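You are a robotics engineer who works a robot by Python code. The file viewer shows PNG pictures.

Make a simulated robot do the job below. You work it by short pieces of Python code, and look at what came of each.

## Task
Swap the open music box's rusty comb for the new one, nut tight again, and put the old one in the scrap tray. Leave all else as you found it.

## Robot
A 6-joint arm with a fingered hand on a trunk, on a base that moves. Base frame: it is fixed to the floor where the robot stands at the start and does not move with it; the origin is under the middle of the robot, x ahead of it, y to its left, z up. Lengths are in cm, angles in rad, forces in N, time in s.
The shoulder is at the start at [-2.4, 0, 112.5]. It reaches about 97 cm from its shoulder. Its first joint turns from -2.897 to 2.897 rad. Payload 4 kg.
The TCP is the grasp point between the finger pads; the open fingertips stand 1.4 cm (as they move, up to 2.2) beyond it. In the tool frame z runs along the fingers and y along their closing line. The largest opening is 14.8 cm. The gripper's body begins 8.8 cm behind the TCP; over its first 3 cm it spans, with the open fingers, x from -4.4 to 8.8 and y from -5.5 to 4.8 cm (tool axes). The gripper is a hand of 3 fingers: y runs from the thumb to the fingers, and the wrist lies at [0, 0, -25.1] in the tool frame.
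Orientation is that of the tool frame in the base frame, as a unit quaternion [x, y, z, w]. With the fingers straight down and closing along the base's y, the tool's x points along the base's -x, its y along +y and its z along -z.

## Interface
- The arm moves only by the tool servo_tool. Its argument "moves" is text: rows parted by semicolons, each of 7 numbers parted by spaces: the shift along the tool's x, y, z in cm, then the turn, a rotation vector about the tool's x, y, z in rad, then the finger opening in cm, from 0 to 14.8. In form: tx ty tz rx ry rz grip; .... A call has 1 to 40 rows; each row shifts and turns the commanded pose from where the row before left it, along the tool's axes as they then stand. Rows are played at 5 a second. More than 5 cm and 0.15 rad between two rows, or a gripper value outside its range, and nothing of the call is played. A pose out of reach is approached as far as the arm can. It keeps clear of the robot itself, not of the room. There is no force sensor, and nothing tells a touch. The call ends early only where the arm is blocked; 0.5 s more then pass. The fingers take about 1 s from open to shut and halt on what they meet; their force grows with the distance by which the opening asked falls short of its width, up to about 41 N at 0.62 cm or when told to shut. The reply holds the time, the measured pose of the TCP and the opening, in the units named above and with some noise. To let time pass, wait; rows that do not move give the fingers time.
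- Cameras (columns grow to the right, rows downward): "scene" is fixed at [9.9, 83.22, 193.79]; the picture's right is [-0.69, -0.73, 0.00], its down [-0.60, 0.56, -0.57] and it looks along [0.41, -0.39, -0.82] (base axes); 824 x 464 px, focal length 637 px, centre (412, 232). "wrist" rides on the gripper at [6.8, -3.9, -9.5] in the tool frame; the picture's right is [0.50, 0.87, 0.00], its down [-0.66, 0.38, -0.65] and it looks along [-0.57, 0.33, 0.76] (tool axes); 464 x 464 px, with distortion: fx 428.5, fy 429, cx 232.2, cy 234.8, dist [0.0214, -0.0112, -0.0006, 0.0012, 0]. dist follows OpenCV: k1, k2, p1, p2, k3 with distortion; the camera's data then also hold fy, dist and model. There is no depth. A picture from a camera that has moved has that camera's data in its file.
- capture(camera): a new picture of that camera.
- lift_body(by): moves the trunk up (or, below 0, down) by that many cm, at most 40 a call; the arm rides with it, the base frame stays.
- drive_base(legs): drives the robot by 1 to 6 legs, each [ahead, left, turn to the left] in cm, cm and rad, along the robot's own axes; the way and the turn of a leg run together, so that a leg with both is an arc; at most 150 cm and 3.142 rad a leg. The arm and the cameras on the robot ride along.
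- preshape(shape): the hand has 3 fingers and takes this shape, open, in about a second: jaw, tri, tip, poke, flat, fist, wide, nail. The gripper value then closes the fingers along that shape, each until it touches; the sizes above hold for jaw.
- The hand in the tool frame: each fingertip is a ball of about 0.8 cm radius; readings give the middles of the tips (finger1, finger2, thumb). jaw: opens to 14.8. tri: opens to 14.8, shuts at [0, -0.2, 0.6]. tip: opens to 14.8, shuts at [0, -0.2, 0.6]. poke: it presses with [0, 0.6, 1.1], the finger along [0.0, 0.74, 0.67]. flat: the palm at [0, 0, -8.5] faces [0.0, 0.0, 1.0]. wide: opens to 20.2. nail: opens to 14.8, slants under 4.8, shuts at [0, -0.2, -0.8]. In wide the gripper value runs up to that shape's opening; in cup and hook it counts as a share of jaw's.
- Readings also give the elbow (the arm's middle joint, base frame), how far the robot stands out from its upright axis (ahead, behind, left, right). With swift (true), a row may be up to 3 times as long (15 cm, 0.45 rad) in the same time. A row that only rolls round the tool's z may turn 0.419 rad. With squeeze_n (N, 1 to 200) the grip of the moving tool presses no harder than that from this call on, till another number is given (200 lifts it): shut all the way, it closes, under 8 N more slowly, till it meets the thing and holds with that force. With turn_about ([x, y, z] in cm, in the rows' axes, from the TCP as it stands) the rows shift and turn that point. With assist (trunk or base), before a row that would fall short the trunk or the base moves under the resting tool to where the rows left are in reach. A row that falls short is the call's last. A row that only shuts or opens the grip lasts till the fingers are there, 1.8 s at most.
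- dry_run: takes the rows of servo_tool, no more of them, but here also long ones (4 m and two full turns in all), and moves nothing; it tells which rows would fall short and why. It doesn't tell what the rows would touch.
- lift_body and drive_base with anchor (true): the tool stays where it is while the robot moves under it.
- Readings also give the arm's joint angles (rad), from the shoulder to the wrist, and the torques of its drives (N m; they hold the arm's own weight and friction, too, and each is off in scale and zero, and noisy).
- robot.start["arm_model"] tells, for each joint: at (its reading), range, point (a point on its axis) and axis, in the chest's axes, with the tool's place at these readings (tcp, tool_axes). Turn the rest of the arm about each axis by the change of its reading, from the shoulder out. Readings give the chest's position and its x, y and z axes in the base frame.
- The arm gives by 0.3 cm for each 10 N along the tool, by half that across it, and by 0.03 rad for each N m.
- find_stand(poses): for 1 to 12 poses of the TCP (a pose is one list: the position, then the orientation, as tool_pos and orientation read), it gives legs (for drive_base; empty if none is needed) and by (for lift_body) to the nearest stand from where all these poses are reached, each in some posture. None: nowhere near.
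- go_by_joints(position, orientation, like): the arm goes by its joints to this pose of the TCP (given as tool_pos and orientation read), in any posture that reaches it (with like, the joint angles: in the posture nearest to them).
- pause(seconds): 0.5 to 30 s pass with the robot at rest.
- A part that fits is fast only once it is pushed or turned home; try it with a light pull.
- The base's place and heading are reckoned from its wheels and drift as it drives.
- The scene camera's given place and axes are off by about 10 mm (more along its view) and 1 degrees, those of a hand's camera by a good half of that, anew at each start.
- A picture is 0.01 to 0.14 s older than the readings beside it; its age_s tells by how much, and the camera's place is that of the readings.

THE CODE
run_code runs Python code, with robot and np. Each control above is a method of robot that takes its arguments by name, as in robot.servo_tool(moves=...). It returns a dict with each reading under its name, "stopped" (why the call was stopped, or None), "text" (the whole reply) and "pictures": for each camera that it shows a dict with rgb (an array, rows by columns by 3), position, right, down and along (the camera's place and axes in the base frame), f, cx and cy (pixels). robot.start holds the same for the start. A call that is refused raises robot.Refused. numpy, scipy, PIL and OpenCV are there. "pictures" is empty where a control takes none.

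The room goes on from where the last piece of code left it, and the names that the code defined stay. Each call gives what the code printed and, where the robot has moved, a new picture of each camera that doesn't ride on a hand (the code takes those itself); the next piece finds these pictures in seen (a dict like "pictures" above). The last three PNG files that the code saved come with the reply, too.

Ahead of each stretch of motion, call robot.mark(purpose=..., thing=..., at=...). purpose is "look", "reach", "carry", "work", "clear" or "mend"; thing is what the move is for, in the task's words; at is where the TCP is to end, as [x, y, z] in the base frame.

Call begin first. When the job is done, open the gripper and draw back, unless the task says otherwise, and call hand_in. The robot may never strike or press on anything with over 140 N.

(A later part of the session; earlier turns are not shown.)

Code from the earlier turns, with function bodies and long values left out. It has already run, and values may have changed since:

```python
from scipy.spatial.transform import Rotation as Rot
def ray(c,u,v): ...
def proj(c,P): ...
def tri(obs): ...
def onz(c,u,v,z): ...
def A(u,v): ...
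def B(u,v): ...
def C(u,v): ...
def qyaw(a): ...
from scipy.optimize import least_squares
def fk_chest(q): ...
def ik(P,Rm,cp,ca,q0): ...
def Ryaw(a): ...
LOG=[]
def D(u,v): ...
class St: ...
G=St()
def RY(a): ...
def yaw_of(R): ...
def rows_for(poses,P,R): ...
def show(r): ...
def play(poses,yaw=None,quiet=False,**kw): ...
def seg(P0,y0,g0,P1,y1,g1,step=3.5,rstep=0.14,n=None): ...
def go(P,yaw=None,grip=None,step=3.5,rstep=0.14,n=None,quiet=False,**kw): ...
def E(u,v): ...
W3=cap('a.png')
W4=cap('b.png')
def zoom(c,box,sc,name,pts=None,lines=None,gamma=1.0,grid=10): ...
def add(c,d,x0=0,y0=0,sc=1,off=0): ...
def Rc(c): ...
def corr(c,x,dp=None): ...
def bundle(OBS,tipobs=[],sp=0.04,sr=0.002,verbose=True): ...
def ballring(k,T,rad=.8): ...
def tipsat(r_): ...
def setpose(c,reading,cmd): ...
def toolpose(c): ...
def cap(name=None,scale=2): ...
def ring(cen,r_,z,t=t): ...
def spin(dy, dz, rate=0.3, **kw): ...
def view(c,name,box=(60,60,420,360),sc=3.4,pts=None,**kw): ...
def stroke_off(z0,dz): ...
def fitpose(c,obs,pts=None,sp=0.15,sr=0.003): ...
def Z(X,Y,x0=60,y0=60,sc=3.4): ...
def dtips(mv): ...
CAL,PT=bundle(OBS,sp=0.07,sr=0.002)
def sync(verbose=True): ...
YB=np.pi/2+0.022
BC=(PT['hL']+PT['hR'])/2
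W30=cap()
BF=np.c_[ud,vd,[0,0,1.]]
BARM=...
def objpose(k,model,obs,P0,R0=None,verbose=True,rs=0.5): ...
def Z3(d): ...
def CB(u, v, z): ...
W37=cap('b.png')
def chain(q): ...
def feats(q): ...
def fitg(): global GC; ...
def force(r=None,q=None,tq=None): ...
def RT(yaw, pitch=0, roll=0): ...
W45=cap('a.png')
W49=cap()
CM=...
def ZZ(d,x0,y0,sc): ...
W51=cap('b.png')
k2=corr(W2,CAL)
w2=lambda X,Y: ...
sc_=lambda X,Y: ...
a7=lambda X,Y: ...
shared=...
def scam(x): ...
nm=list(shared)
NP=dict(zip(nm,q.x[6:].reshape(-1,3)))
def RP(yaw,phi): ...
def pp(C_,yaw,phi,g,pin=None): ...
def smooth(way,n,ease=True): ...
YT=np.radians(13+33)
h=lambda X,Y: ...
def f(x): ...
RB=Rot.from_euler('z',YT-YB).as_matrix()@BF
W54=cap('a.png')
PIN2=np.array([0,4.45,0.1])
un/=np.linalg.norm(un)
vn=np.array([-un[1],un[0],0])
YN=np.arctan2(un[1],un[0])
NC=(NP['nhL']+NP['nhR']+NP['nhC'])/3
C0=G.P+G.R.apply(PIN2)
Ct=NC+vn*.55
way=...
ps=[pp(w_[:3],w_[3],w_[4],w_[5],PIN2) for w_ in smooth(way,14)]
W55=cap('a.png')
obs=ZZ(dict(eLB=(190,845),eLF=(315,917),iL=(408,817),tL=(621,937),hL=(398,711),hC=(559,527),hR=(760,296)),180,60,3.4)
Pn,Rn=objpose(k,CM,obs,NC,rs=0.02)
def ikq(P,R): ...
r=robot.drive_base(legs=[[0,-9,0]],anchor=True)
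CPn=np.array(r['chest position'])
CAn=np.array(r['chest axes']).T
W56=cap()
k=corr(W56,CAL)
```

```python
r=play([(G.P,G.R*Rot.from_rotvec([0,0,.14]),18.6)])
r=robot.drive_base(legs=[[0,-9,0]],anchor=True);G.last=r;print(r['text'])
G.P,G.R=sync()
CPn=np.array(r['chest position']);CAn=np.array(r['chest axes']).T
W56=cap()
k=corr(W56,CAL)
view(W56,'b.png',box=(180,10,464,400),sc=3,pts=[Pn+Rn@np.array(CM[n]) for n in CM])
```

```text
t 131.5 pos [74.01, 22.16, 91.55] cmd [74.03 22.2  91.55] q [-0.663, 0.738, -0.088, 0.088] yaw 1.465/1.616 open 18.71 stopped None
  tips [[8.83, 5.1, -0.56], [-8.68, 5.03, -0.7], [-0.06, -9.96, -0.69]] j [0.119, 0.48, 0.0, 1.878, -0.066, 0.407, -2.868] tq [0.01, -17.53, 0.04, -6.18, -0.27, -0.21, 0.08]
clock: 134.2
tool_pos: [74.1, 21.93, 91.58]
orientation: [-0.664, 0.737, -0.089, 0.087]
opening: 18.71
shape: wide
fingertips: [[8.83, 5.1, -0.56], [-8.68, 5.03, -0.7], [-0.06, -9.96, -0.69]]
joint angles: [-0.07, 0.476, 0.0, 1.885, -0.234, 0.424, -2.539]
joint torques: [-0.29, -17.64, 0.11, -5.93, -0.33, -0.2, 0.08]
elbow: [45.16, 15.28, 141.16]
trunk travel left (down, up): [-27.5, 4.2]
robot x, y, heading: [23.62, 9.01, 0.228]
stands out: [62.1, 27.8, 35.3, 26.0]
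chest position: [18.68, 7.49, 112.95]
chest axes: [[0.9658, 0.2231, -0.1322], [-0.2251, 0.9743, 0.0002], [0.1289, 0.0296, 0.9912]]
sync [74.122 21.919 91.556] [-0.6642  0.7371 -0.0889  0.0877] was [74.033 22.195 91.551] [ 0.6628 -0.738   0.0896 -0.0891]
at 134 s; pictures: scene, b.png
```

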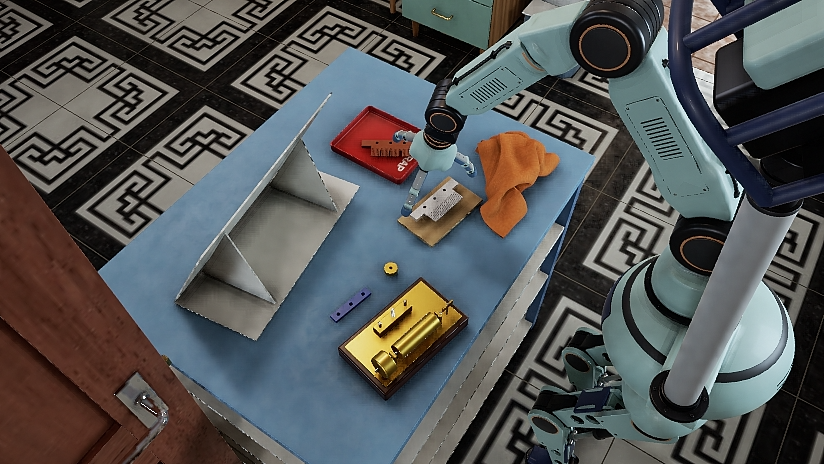

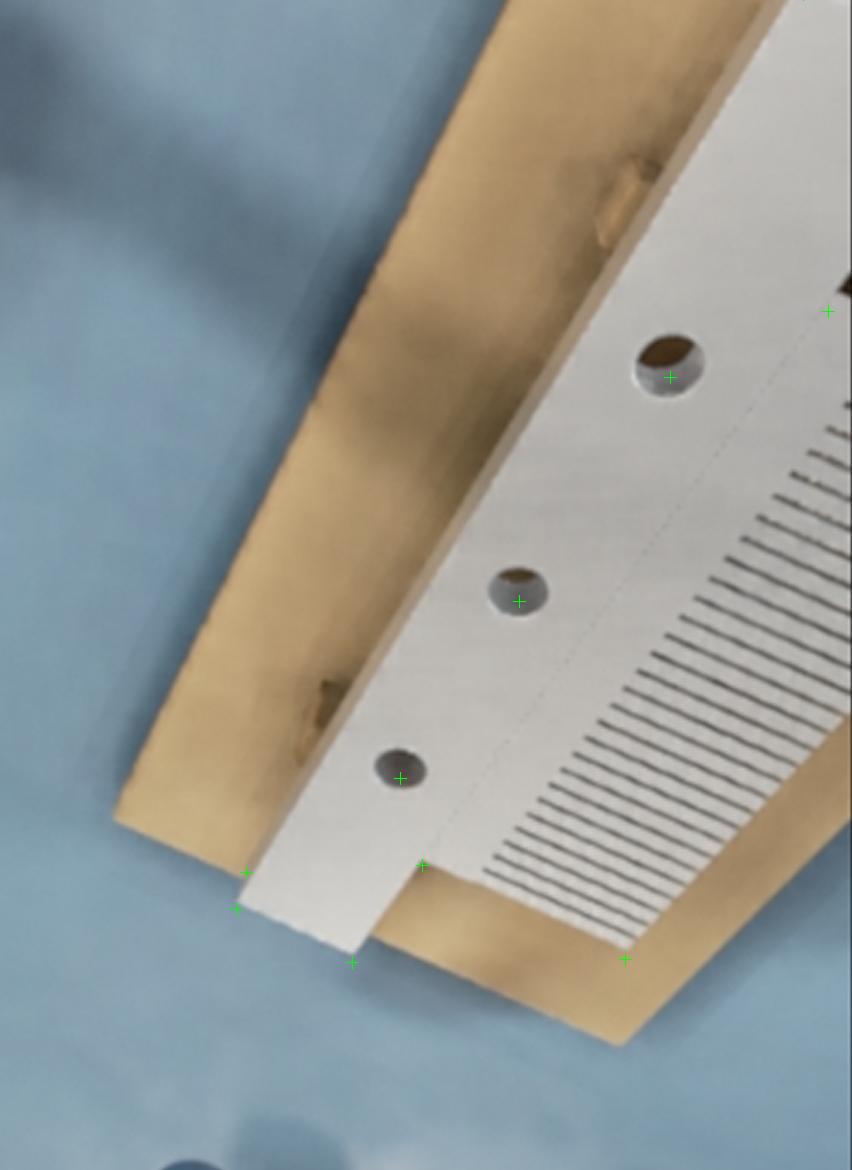

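```python
o55=obs
o56=ZZ(dict(eLB=(238,901),eLF=(354,955),iL=(421,860),tL=(629,950),hL=(400,768),hC=(518,591),hR=(669,366),iR=(837,292)),180,10,3)
o54=ZZ(dict(eLB=(459,707),eLF=(538,763),iL=(605,708),tL=(748,806),hL=(601,639),hC=(721,529),hR=(880,385)),0,0,2)
o54={n:v-.25 for n,v in o54.items()}
o51=ZZ(dict(eLB=(108,953),eLF=(262,973),iL=(374,875),tL=(612,913),hL=(371,788),hC=(586,585),hR=(871,315),eLBb=(101,880)),180,100,3.6)
sets=[(corr(W55,CAL),o55,Pn,Rn),(corr(W56,CAL),o56,Pn,Rn),(corr(W54,CAL),o54,np.array([90.3,17.4,85.3]),RB),(corr(W51,CAL),o51,np.array([54.9,48.7,94.3]),BF)]
def mk(m):
    L,Wd,Pw,Tv,Th=m
    return dict(hL=[3.18,0,0],hR=[-3.18,0,0],hC=[0,0,0],eLB=[L,-Wd,0],eLF=[L,Wd,0],eRB=[-L,-Wd,0],eRF=[-L,Wd,0],iL=[Pw,Wd,0],iR=[-Pw,Wd,0],tL=[Pw,Tv,0],tR=[-Pw,Tv,0],eLBb=[L,-Wd,-Th])
def f(x):
    M=mk(x[:5]);res=[]
    for i,(k,o,P0,R0) in enumerate(sets):
        y=x[5+6*i:11+6*i];R=R0@Rot.from_rotvec(y[3:]).as_matrix()
        res+=[proj(k,P0+y[:3]+R@np.array(M[n]))[0]-uv for n,uv in o.items()]
    return np.concatenate(res)
q=least_squares(f,np.r_[6.74,.98,4.43,4.2,.85,np.zeros(24)]);print(q.x[:5].round(2),np.abs(q.fun).max(),q.fun.std())
CM=mk(q.x[:5])
Pa,Ra=objpose(sets[0][0],CM,o55,Pn);Pn,Rn=objpose(sets[1][0],CM,o56,Pn);objpose(sets[2][0],CM,o54,[90.3,17.4,85.3],RB);objpose(sets[3][0],CM,o51,BC)
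un=Rn[:,0].copy();un[2]=0;un/=np.linalg.norm(un);vn=np.array([-un[1],un[0],0]);YN=np.arctan2(un[1],un[0]);print(YN)
```

```text
[6.75 1.   4.51 4.32 0.86] 0.7409350293724515 0.34443463330387547
pos [70.47 22.29 87.26] rot deg (roll,pitch,yaw) [-1.1 -0.5  2.4] res 0.6 sd [0.012 0.007 0.031 0.006 0.005 0.002]
pos [70.55 22.16 87.28] rot deg (roll,pitch,yaw) [-1.  -0.1  2.7] res 0.7 sd [0.018 0.017 0.049 0.006 0.006 0.002]
pos [90.53 17.15 85.59] rot deg (roll,pitch,yaw) [-1.3  0.4  0.3] res 0.7 sd [0.006 0.03  0.053 0.005 0.006 0.002]
pos [54.89 48.75 94.29] rot deg (roll,pitch,yaw) [-10.6   0.5   0. ] res 0.7 sd [0.028 0.019 0.035 0.004 0.003 0.003]
1.6394148120996948
at 134 s; pictures: none, as the robot has not moved
```

```python
YN=1.637;NC=np.array([70.52,22.2,87.25]);Ct=NC+vn*.55
PHI=.22
way=[(89.4,1.53,.24),(88.5,1.60,.225),(87.7,YN,PHI),(87.1,YN,PHI),(86.8,YN,PHI)]
ps=[pp([Ct[0],Ct[1],z],y,f_,18.6,PIN2) for z,y,f_ in way]
print(ikq(ps[-1][0],ps[-1][1]))
r=play(ps,YN);print(force(r))
W57=cap('a.png')
k=corr(W57,CAL)
view(W57,'b.png',box=(180,100,464,440),sc=3.4,pts=[Pn+Rn@np.array(CM[n]) for n in CM])
```

```text
[-0.06   0.561  1.857 -0.151  0.38  -2.788]
t 135.6 pos [74.34, 22.42, 87.76] cmd [74.28 22.45 87.87] q [0.727, -0.678, 0.075, -0.081] yaw 1.641/1.637 open 18.71 stopped None
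  tips [[8.83, 5.1, -0.56], [-8.68, 5.03, -0.7], [-0.06, -9.96, -0.69]] j [-0.058, 0.562, 0.0, 1.857, -0.145, 0.377, -2.796] tq [0.03, -18.51, 0.32, -5.39, -0.29, -0.32, 0.08]
(array([-1.3, -0.1,  1. ]), array([ 0.14, -0.15, -0.09, -0.08, -0.35,  0.03]))
at 136 s; pictures: scene, a.png, b.png
```

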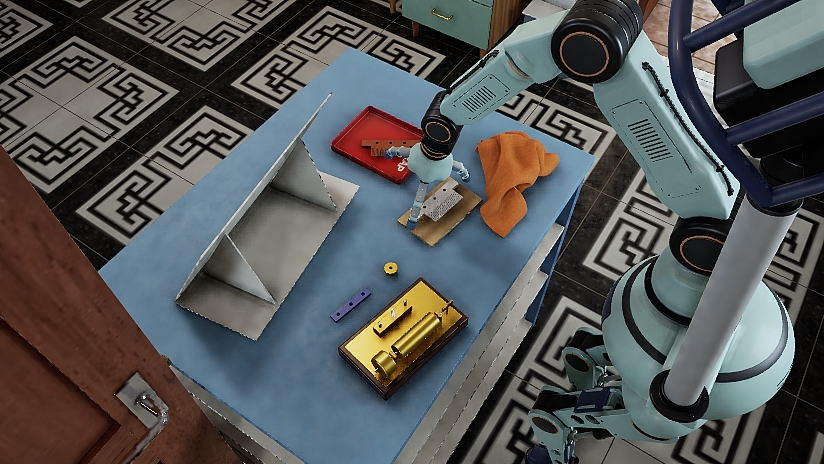

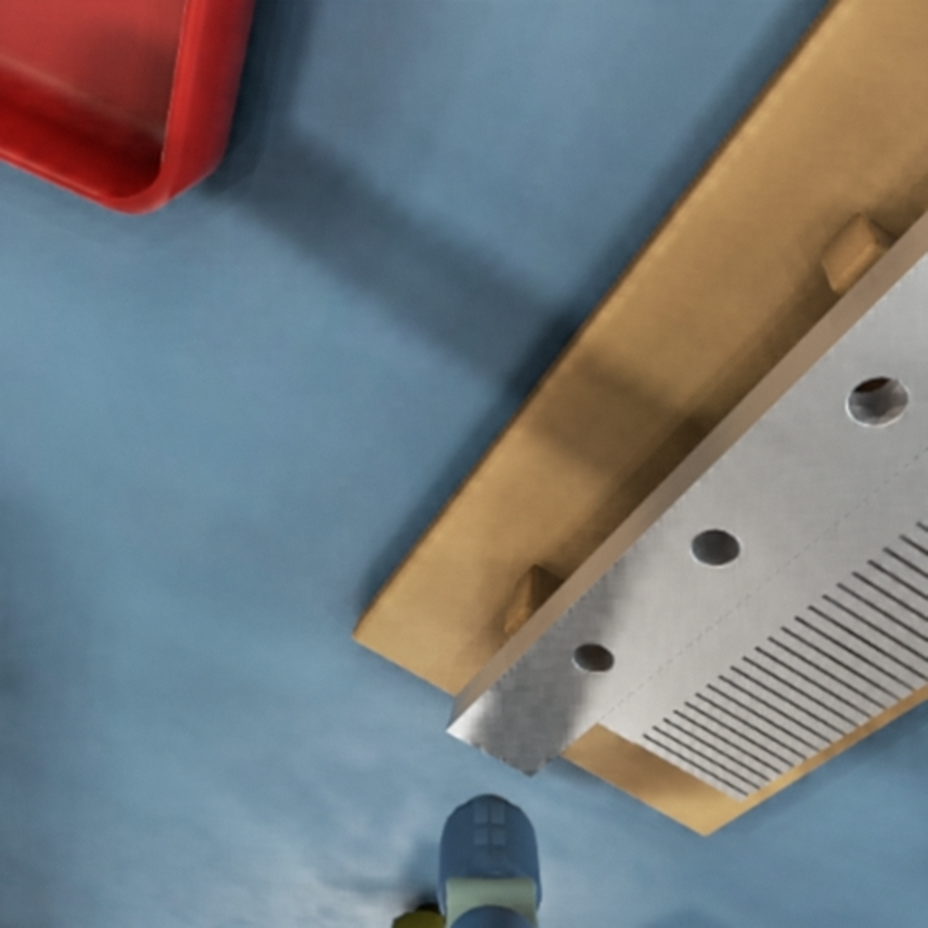

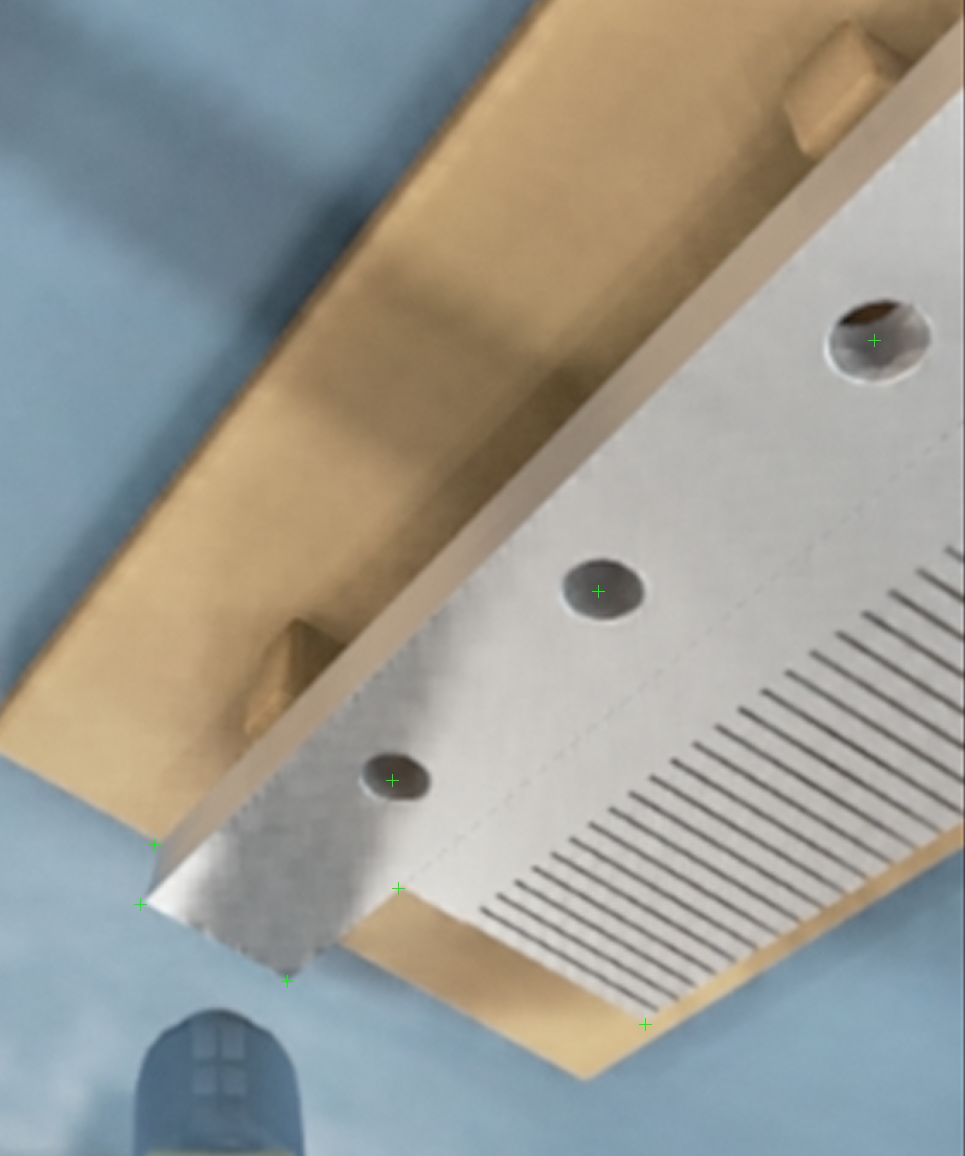

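```python
P0=G.P.copy();R0=G.R
r=play([(P0+vn*d,R0,0) for d in (.02,.12,.35,.6,.75)],YN,squeeze_n=16);print(force(r))
W58=cap('a.png')
```

```text
t 141.8 pos [73.63, 22.42, 87.87] cmd [73.53 22.4  87.87] q [0.727, -0.678, 0.075, -0.081] yaw 1.641/1.637 open 13.95 stopped None
  tips [[7.43, 3.32, 0.56], [-7.29, 3.2, 0.58], [0.03, -6.14, 1.07]] j [-0.063, 0.546, 0.0, 1.887, -0.154, 0.361, -2.782] tq [-0.18, -18.43, 0.06, -4.94, -0.22, -0.06, 0.07]
(array([ 0.1, -0.1, -0. ]), array([-0.07, -0.32,  0.28, -0.01, -0.09,  0.02]))
at 142 s; pictures: scene, a.png
```

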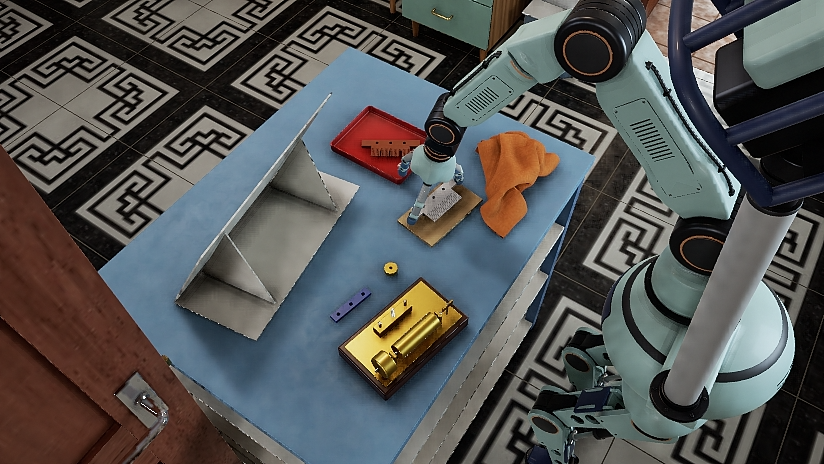

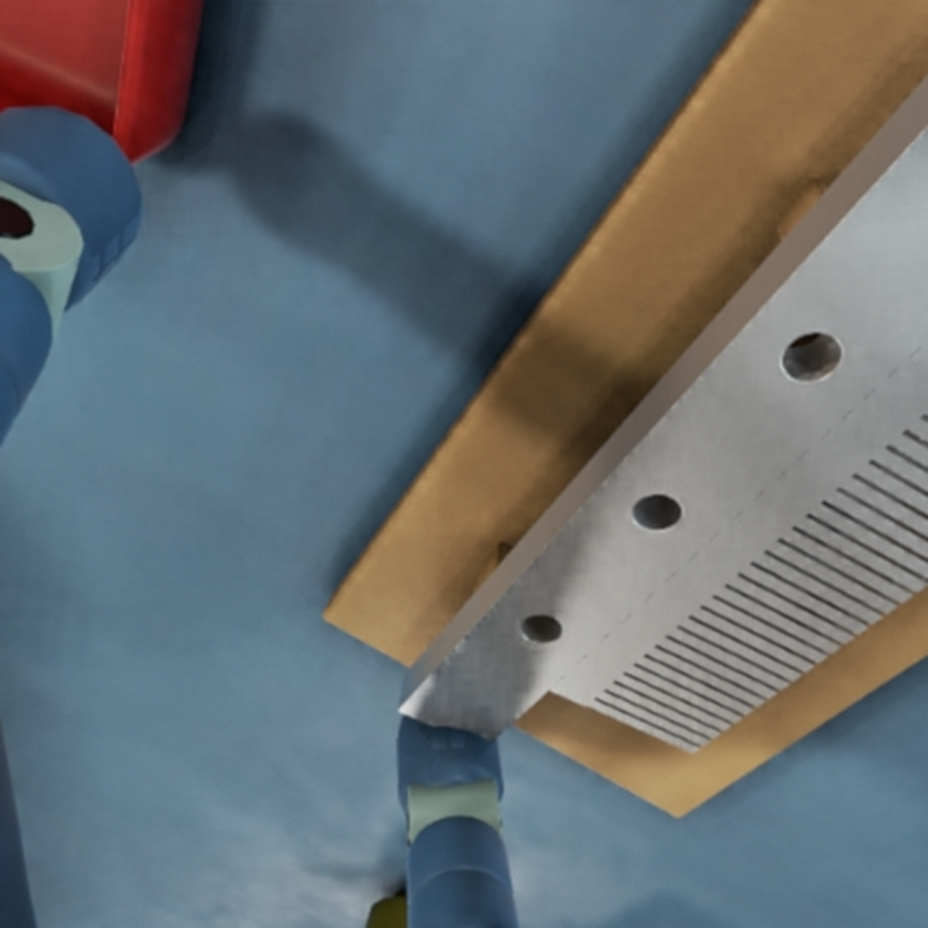

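```python
robot.mark(purpose='carry',thing='new comb',at=[57.8,48.9,91.2])
k=corr(W58,CAL)
o=ZZ(dict(eLB=(399,711),eLF=(491,738),iL=(550,691),tL=(695,753),hL=(541,628),hC=(657,512),hR=(811,356)),0,0,2)
Pq,Rq=objpose(k,CM,{n:v-.25 for n,v in o.items()},Pn,Rn)
print([(Rq.T@(k['P']+k['Rt']@np.array(t)-Pq)).round(2) for t in W58['tips']], 'comb in tool',k['Rt'].T@(Pq-k['P']))
P0=G.P.copy()
r=play([(P0+[0,0,d],R0,0) for d in (.3,.9,1.8,2.8)],YN);print(force(r))
W59=cap()
view(W59,'a.png',box=(180,100,464,420),sc=3.6)
```

```text
pos [70.92 22.16 87.44] rot deg (roll,pitch,yaw) [-6.6  1.3  0.8] res 3.1 sd [0.022 0.021 0.045 0.004 0.004 0.002]
[array([-7.27,  0.7 , -0.98]), array([ 7.44,  0.35, -0.66]), array([-0.03, -8.88, -0.49])] comb in tool [ 0.1310616   2.66121644 -0.20373907]
t 143.1 pos [73.52, 22.38, 90.7] cmd [73.53 22.4  90.67] q [0.726, -0.679, 0.075, -0.082] yaw 1.638/1.637 open 13.95 stopped None
  tips [[7.43, 3.32, 0.56], [-7.29, 3.2, 0.58], [0.03, -6.14, 1.07]] j [-0.063, 0.492, 0.0, 1.885, -0.136, 0.417, -2.801] tq [0.31, -19.49, -0.12, -6.94, -0.16, -0.21, 0.0]
(array([-0.5,  0.2, -3.6]), array([ 0.42, -1.86, -1.42,  0.05, -0.24, -0.05]))
at 143 s; pictures: scene, a.png
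```

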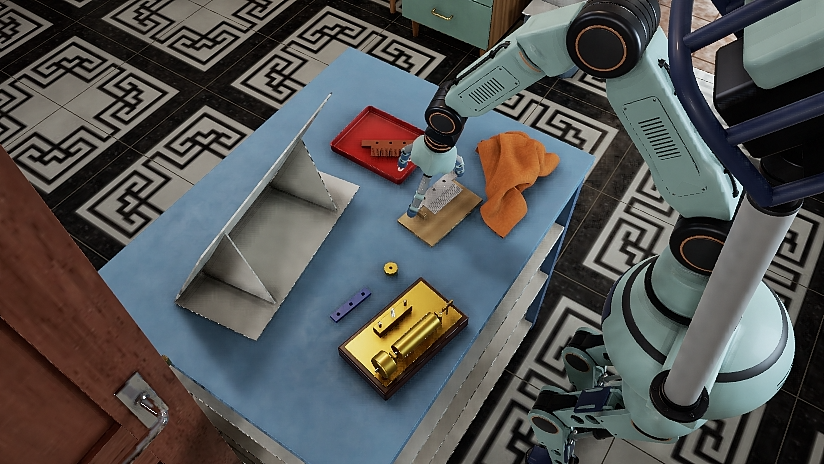

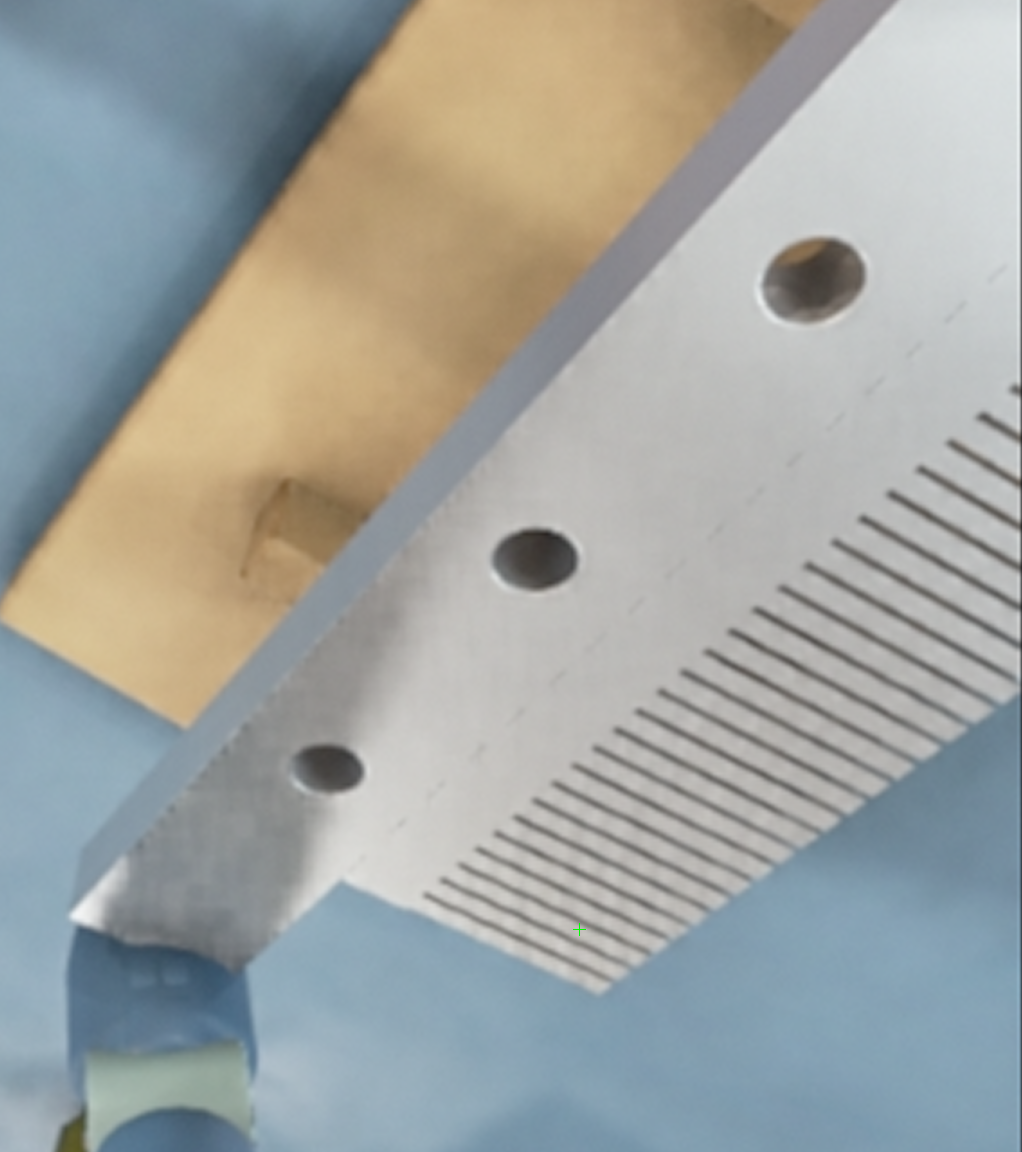

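```python
k=corr(W59,CAL)
o59=ZZ(dict(eLB=(69,917),iL=(344,880),tL=(601,996),hL=(327,769),hC=(535,559),hR=(812,280),eLBb=(80,851)),180,100,3.6)
Pq,Rq=objpose(k,CM,o59,Pn+[0,0,3],Rn)
print([(Rq.T@(k['P']+k['Rt']@np.array(t)-Pq)).round(2) for t in W59['tips']], 'comb in tool',k['Rt'].T@(Pq-k['P']))
zoom(W51,(130,40,464,330),3.6,'a.png',gamma=.8)
zoom(W45,(130,60,464,350),3.6,'b.png',gamma=.8)
zoom(W37,(100,0,464,300),3.4,'c.png',gamma=.8)
```

```text
pos [70.81 22.15 90.08] rot deg (roll,pitch,yaw) [-6.4 -0.   0.2] res 0.9 sd [0.022 0.021 0.045 0.004 0.005 0.002]
[array([-7.36,  0.52, -0.66]), array([ 7.36,  0.33, -0.68]), array([-0.  , -8.98, -0.28])] comb in tool [ 0.06871541  2.77210888 -0.06068819]
at 143 s; pictures: a.png, b.png, c.png
```

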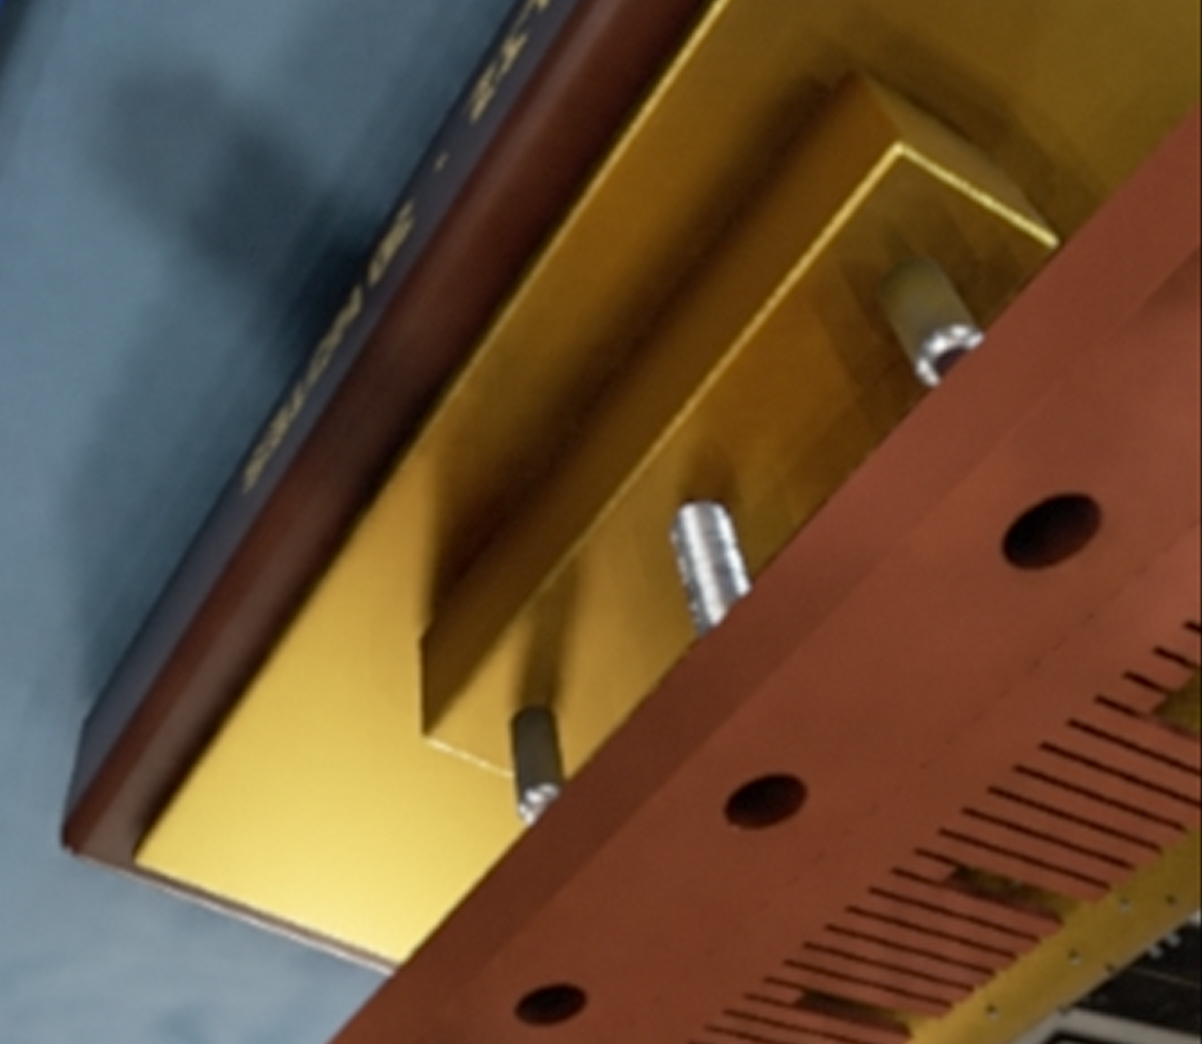

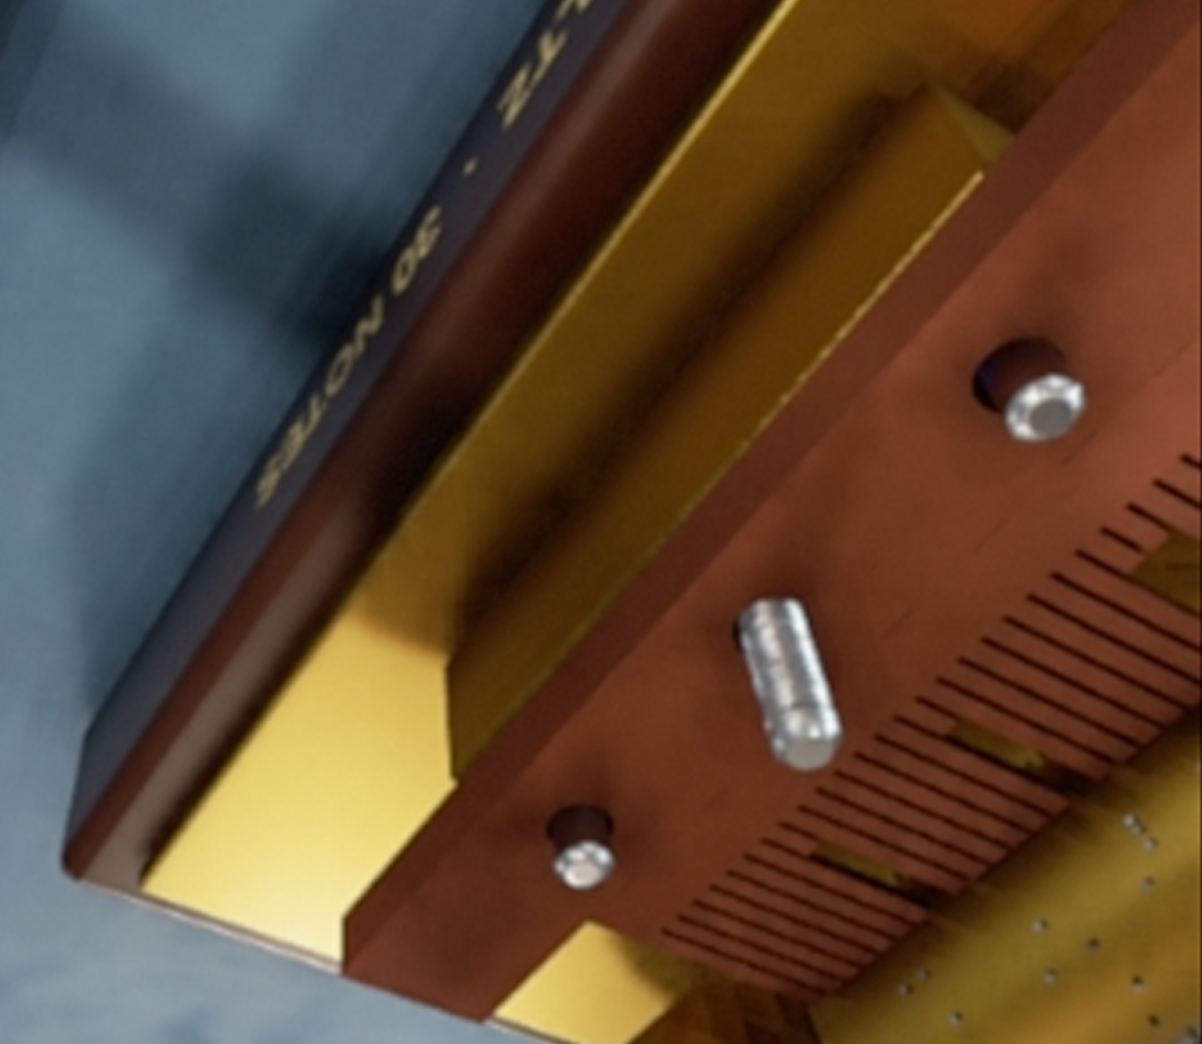

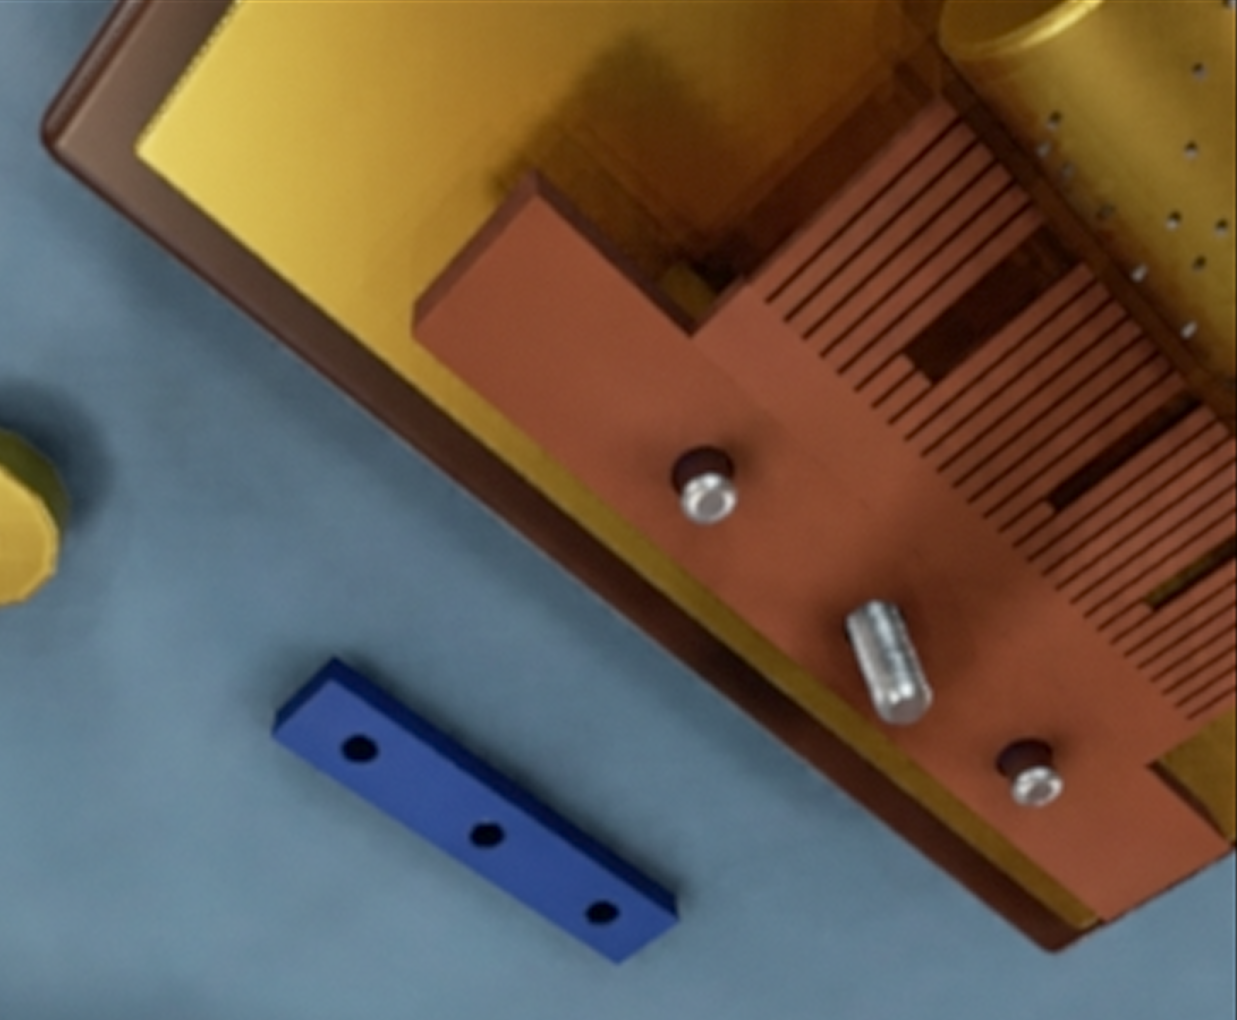

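```python
def mkb(m):
    hp,hs,zb,Lb,Wb,zp,Lp,Lp2,Vp=m
    d=dict(pinL=[3.18,0,hp],pinR=[-3.18,0,hp],stud=[0,0,hs],kRB=[-Lb,-Wb,zb],kRF=[-Lb,Wb,zb],kLB=[Lb,-Wb,zb],kLF=[Lb,Wb,zb],kLBb=[Lb,-Wb,zp],kRBb=[-Lb,-Wb,zp],pRB=[-Lp,-Vp,zp],pLB=[Lp2,-Vp,zp])
    for n in ('bLB','bLF','bRB','bRF','hL','hR'): d[n]=BARM[n]
    return d
bs=[(W51,ZZ(dict(kRB=(900,146),kRF=(1057,243),kLB=(425,738),kLBb=(421,643),kRBb=(857,72),pLB=(134,861),pinR=(957,362)),130,40,3.6)),
(W45,ZZ(dict(kRB=(982,172),kLB=(454,778),kLBb=(447,661),kRBb=(930,86),pLB=(141,887),pinR=(1049,413),pinL=(584,870),stud=(808,751)),130,60,3.6)),
(W37,ZZ(dict(pRB=(135,150),pinR=(709,502),pinL=(1038,789),stud=(905,711)),100,0,3.4)),
(W30,ZZ(dict(pLB=(108,773),stud=(578,617),pinR=(789,261),pinL=(424,750),bRB=(799,35),bRF=(1005,162),bLB=(296,801),bLF=(444,851)),40,40,3)),
(W4,ZZ(dict(pinL=(452,314),pinR=(1120,443),bLB=(304,192),hL=(453,320),hR=(1121,447)),60,20,4)),
(W3,ZZ(dict(pinL=(388,118),pinR=(502,688),bRF=(450,799),bRB=(594,772),pRB=(713,887),hL=(388,120),hR=(502,691)),150,0,4)),
(W49,ZZ(dict(kRB=(784,42),kLB=(232,669),kLBb=(229,552),stud=(594,654)),180,100,3.6))]
def f(x):
    M=mkb(x[:9]);res=[]
    for i,(c,o) in enumerate(bs):
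        d=x[9+6*i:15+6*i];k=corr(c,CAL,d)
        res+=[(proj(k,BC+BF@np.array(M[n]))[0]-uv)/.4 for n,uv in o.items()]+[d[:3]/.08,d[3:]/.002]
    return np.concatenate(res)
q=least_squares(f,np.r_[-.1,.9,-1.66,4.2,1.2,-3.88,10.06,10,2.47,np.zeros(6*len(bs))]);print(q.x[:9].round(2),np.abs(q.fun).max().round(1),q.fun.std().round(2))
print(q.x[9:].reshape(-1,6)[:,:3].round(2))
BM=mkb(q.x[:9])
# comb pose in the tool
k=corr(W59,CAL);Tc=k['Rt'].T@(Pq-k['P']);Rct=k['Rt'].T@Rq@Rot.from_rotvec([np.radians(1.0),0,0]).as_matrix()
def handfor(Pc,Rc_,g=0):
    R=Rc_@Rct.T;return (np.array(Pc)-R@Tc,Rot.from_matrix(R),g)
Ph,Rh,_=handfor(BC+[0,0,3],BF);print(Ph,Rh.as_quat(),Rh.apply([0,0,1]),ikq(Ph,Rh))
```

```text
[-0.06  0.94 -1.7   4.1   0.92 -3.55  9.82  9.75  2.44] 3.5 0.93
[[-0.04  0.02 -0.13]
 [-0.1   0.03  0.02]
 [-0.01  0.08 -0.04]
 [ 0.02  0.02  0.03]
 [ 0.01  0.03 -0.03]
 [-0.03  0.05 -0.01]
 [ 0.05 -0.08 -0.01]]
[57.40388956 48.95049548 94.71219769] [ 0.71205303 -0.69989143  0.03944842 -0.03970254] [ 0.11175367  0.00132141 -0.99373506] [-0.678  0.517  1.714 -0.25   0.751 -2.082]
at 143 s; pictures: none, as the robot has not moved
```

```python
robot.mark(purpose='carry',thing='new comb',at=[57.4,48.95,91.0])
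from scipy.spatial.transform import Slerp
Pc0=G.P+G.R.apply(Tc)
Ph,Rh,_=handfor([BC[0],BC[1],96.1],BF)
way=[[*G.P,0],[72.5,24,93.5,.1],[67,32,96.5,.45],[60.5,43,97.2,.85],[*Ph,1]]
sl=Slerp([0,1],Rot.concatenate([G.R,Rh]))
ps=[(w_[:3],sl(float(np.clip(w_[3],0,1))),0) for w_ in smooth(way,16)]
print(robot.dry_run(moves=rows_for(ps,G.P,G.R))['text'])
r=play(ps,YB);print(force(r))
W60=cap('b.png')
view(W60,'a.png',box=(150,60,464,420),sc=3.4,pts=[BC+BF@np.array(BM[n]) for n in list(BM)[:11]])
```

```text
every row is in reach
fingertips at the last pose, as now bent (base frame): [[54.3, 41.5, 95.5], [54.2, 56.2, 95.4], [63.7, 49.1, 95.9]]
t 146.8 pos [57.38, 48.87, 96.26] cmd [57.4  48.95 96.35] q [0.712, -0.7, 0.044, -0.042] yaw 1.588/1.593 open 13.94 stopped None
  tips [[7.43, 3.32, 0.56], [-7.29, 3.2, 0.58], [0.03, -6.14, 1.07]] j [-0.684, 0.49, 0.0, 1.709, -0.255, 0.782, -2.08] tq [-1.07, -19.21, 0.09, -7.29, -0.2, 0.04, 0.01]
(array([ 0.2,  0.1, -2.8]), array([-0.05, -1.41, -0.79,  0.01,  0.01, -0.04]))
at 147 s; pictures: scene, b.png, a.png
```

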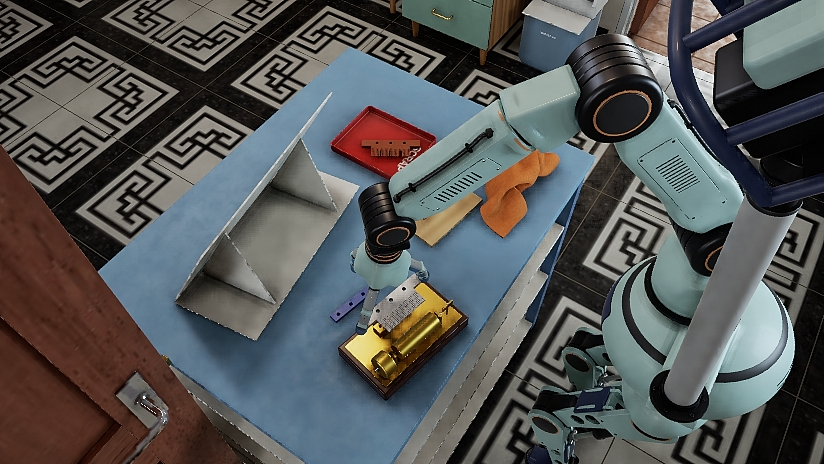

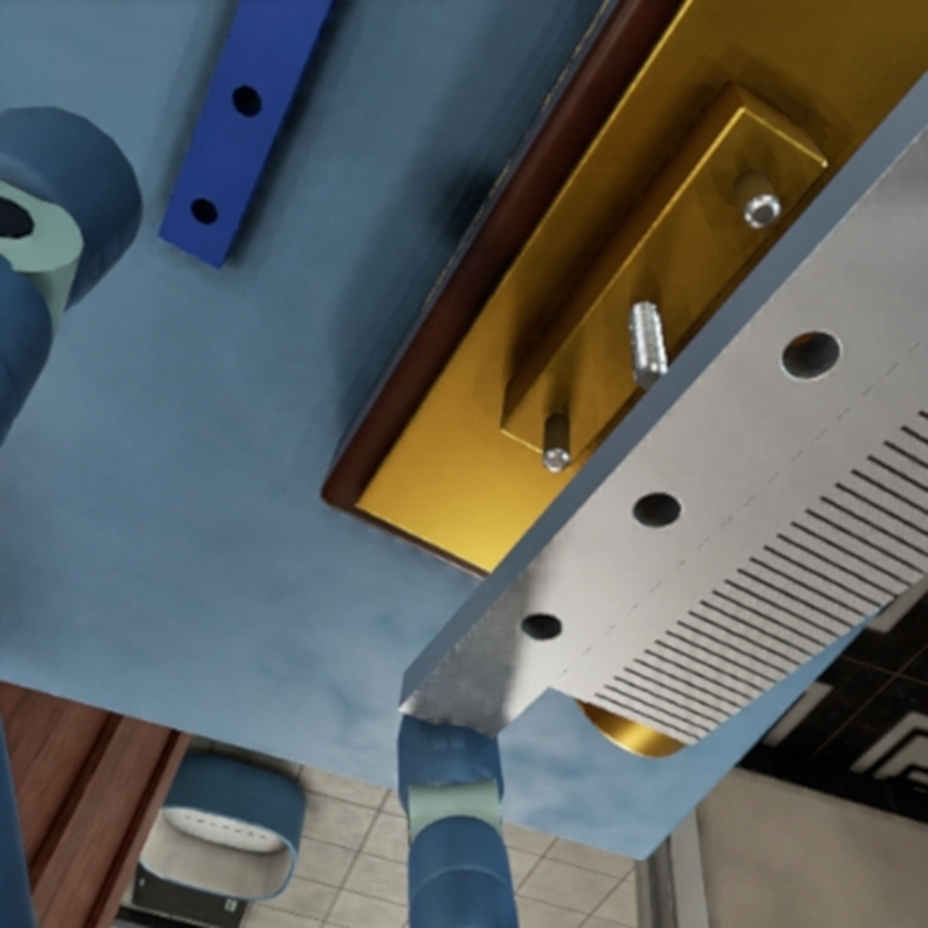

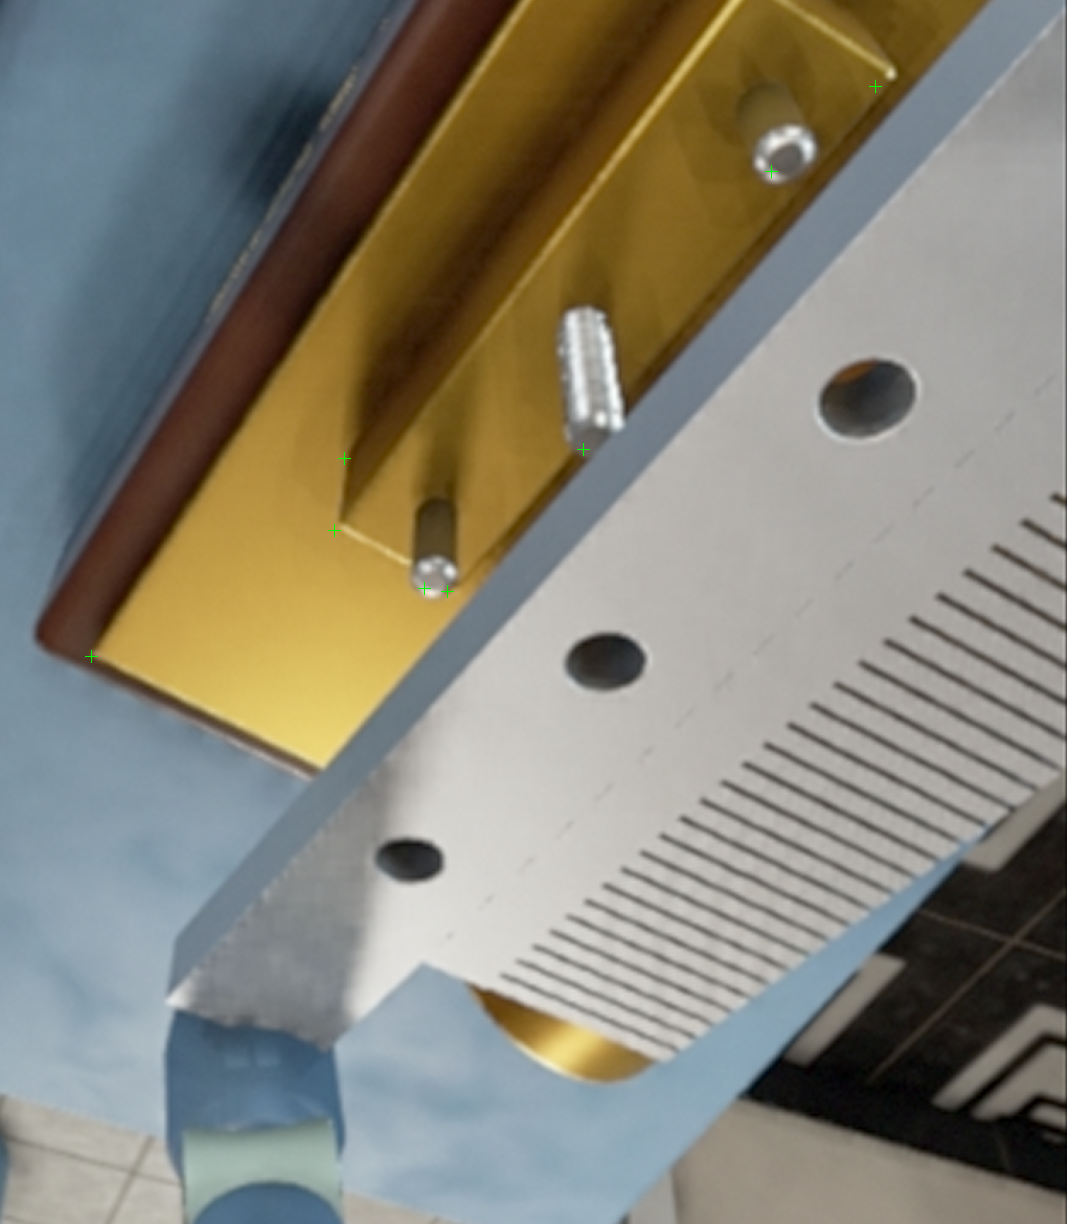

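```python
k=corr(W60,CAL)
ob=ZZ(dict(pinR=(787,158),pinL=(434,580),stud=(596,437),kRF=(893,76),kLB=(339,526),pLB=(91,653)),150,60,3.4);ob['kRB']=np.array([742/2-.25,107/2-.25]);ob['kRBb']=np.array([733/2-.25,84/2-.25])
oc=ZZ(dict(eLB=(165,1001),iL=(422,963),tL=(670,1064),hL=(409,860),hC=(605,661),hR=(868,398),eLBb=(175,941)),150,60,3.4)
def rel(k,ob,oc,model,Pc0,rs=0.5):
    Pb_,Rb_=objpose(k,BM,ob,BC,rs=np.array([.003,.003,.05]))
    Pc_,Rc_=objpose(k,model,oc,Pc0,rs=rs)
    print('part in box frame',(Rb_.T@(Pc_-Pb_)).round(3),'rot',np.degrees(Rot.from_matrix(Rb_.T@Rc_).as_rotvec()).round(2))
    return Pb_,Rb_,Pc_,Rc_
Pb_,Rb_,Pc_,Rc_=rel(k,ob,oc,CM,BC+[0,0,4.6])
print([(n,(proj(k,Pb_+Rb_@np.array(BM[n]))[0]-ob[n]).round(1)) for n in ob])
print('comb in tool',k['Rt'].T@(Pc_-k['P']),np.degrees(Rot.from_matrix(Rct.T@k['Rt'].T@Rc_).as_rotvec()))
```

```text
pos [54.63 48.64 91.53] rot deg (roll,pitch,yaw) [ 0.2 -0.3 -0.4] res 1.3 sd [0.011 0.008 0.026 0.002 0.002 0.002]
pos [54.68 48.79 96.07] rot deg (roll,pitch,yaw) [-3.2  0.5  0.2] res 0.5 sd [0.025 0.021 0.042 0.004 0.004 0.003]
part in box frame [ 0.176 -0.04   4.543] rot [-3.36  0.8   0.65]
[('pinR', array([0.4, 0. ])), ('pinL', array([-0.7,  0.4])), ('stud', array([-0.1,  0.6])), ('kRF', array([-0.3, -0.3])), ('kLB', array([ 0.3, -0.7])), ('pLB', array([ 0.5, -0.3])), ('kRB', array([1.3, 0.6])), ('kRBb', array([-1.3, -0.7]))]
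comb in tool [ 0.10979281  2.70414327 -0.1099613 ] [-2.75827897  0.37787919  0.2098077 ]
at 147 s; pictures: none, as the robot has not moved
```

```python
def target(Pb_,Rb_,Pc_,Rc_,h,bias=(0,0,0),gain=(1,1,1),shift=(0,0)):
    e=Rot.from_matrix(Rb_.T@Rc_).as_rotvec()-np.radians(bias)
    dR=Rot.from_rotvec(Rb_@(-e*np.array(gain)))
    Pt=Pb_+Rb_@np.array([shift[0],shift[1],h])
    k=corr(LOG[-1],CAL)
    arm=k['P']-Pc_
    return G.P+(Pt+dR.apply(arm)-k['P']),dR*G.R
def glide(Pt,Rt,fr,g=0,zfr=None):
    sl=Slerp([0,1],Rot.concatenate([G.R,Rt]));zfr=fr if zfr is None else zfr
    return [(G.P+(Pt-G.P)*[a,a,b],sl(a),g) for a,b in zip(fr,zfr)]
Pt,Rt=target(Pb_,Rb_,Pc_,Rc_,2.15,bias=(-.7,.2,0))
print(Pt)
r=play(glide(Pt,Rt,[.4,.8,1,1],zfr=[.25,.6,.87,1]),YB);print(force(r))
W61=cap()
view(W61,'a.png',box=(150,60,464,420),sc=3.4,pts=[Pb_+Rb_@np.array(BM[n]) for n in list(BM)[:11]])
```

```text
[57.36663583 48.75655773 93.83101359]
t 149.9 pos [57.49, 48.65, 93.68] cmd [57.37 48.76 93.83] q [0.71, -0.704, 0.021, -0.027] yaw 1.580/1.593 open 13.94 stopped None
  tips [[7.43, 3.32, 0.56], [-7.29, 3.2, 0.58], [0.03, -6.14, 1.07]] j [-0.654, 0.539, 0.0, 1.703, -0.183, 0.75, -2.143] tq [-0.97, -20.43, 0.21, -6.78, -0.13, -0.08, 0.04]
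(array([ 0.3, -0.1, -2.8]), array([ 0.03, -2.09, -0.48,  0.08, -0.11, -0.01]))
at 150 s; pictures: scene, a.png
```

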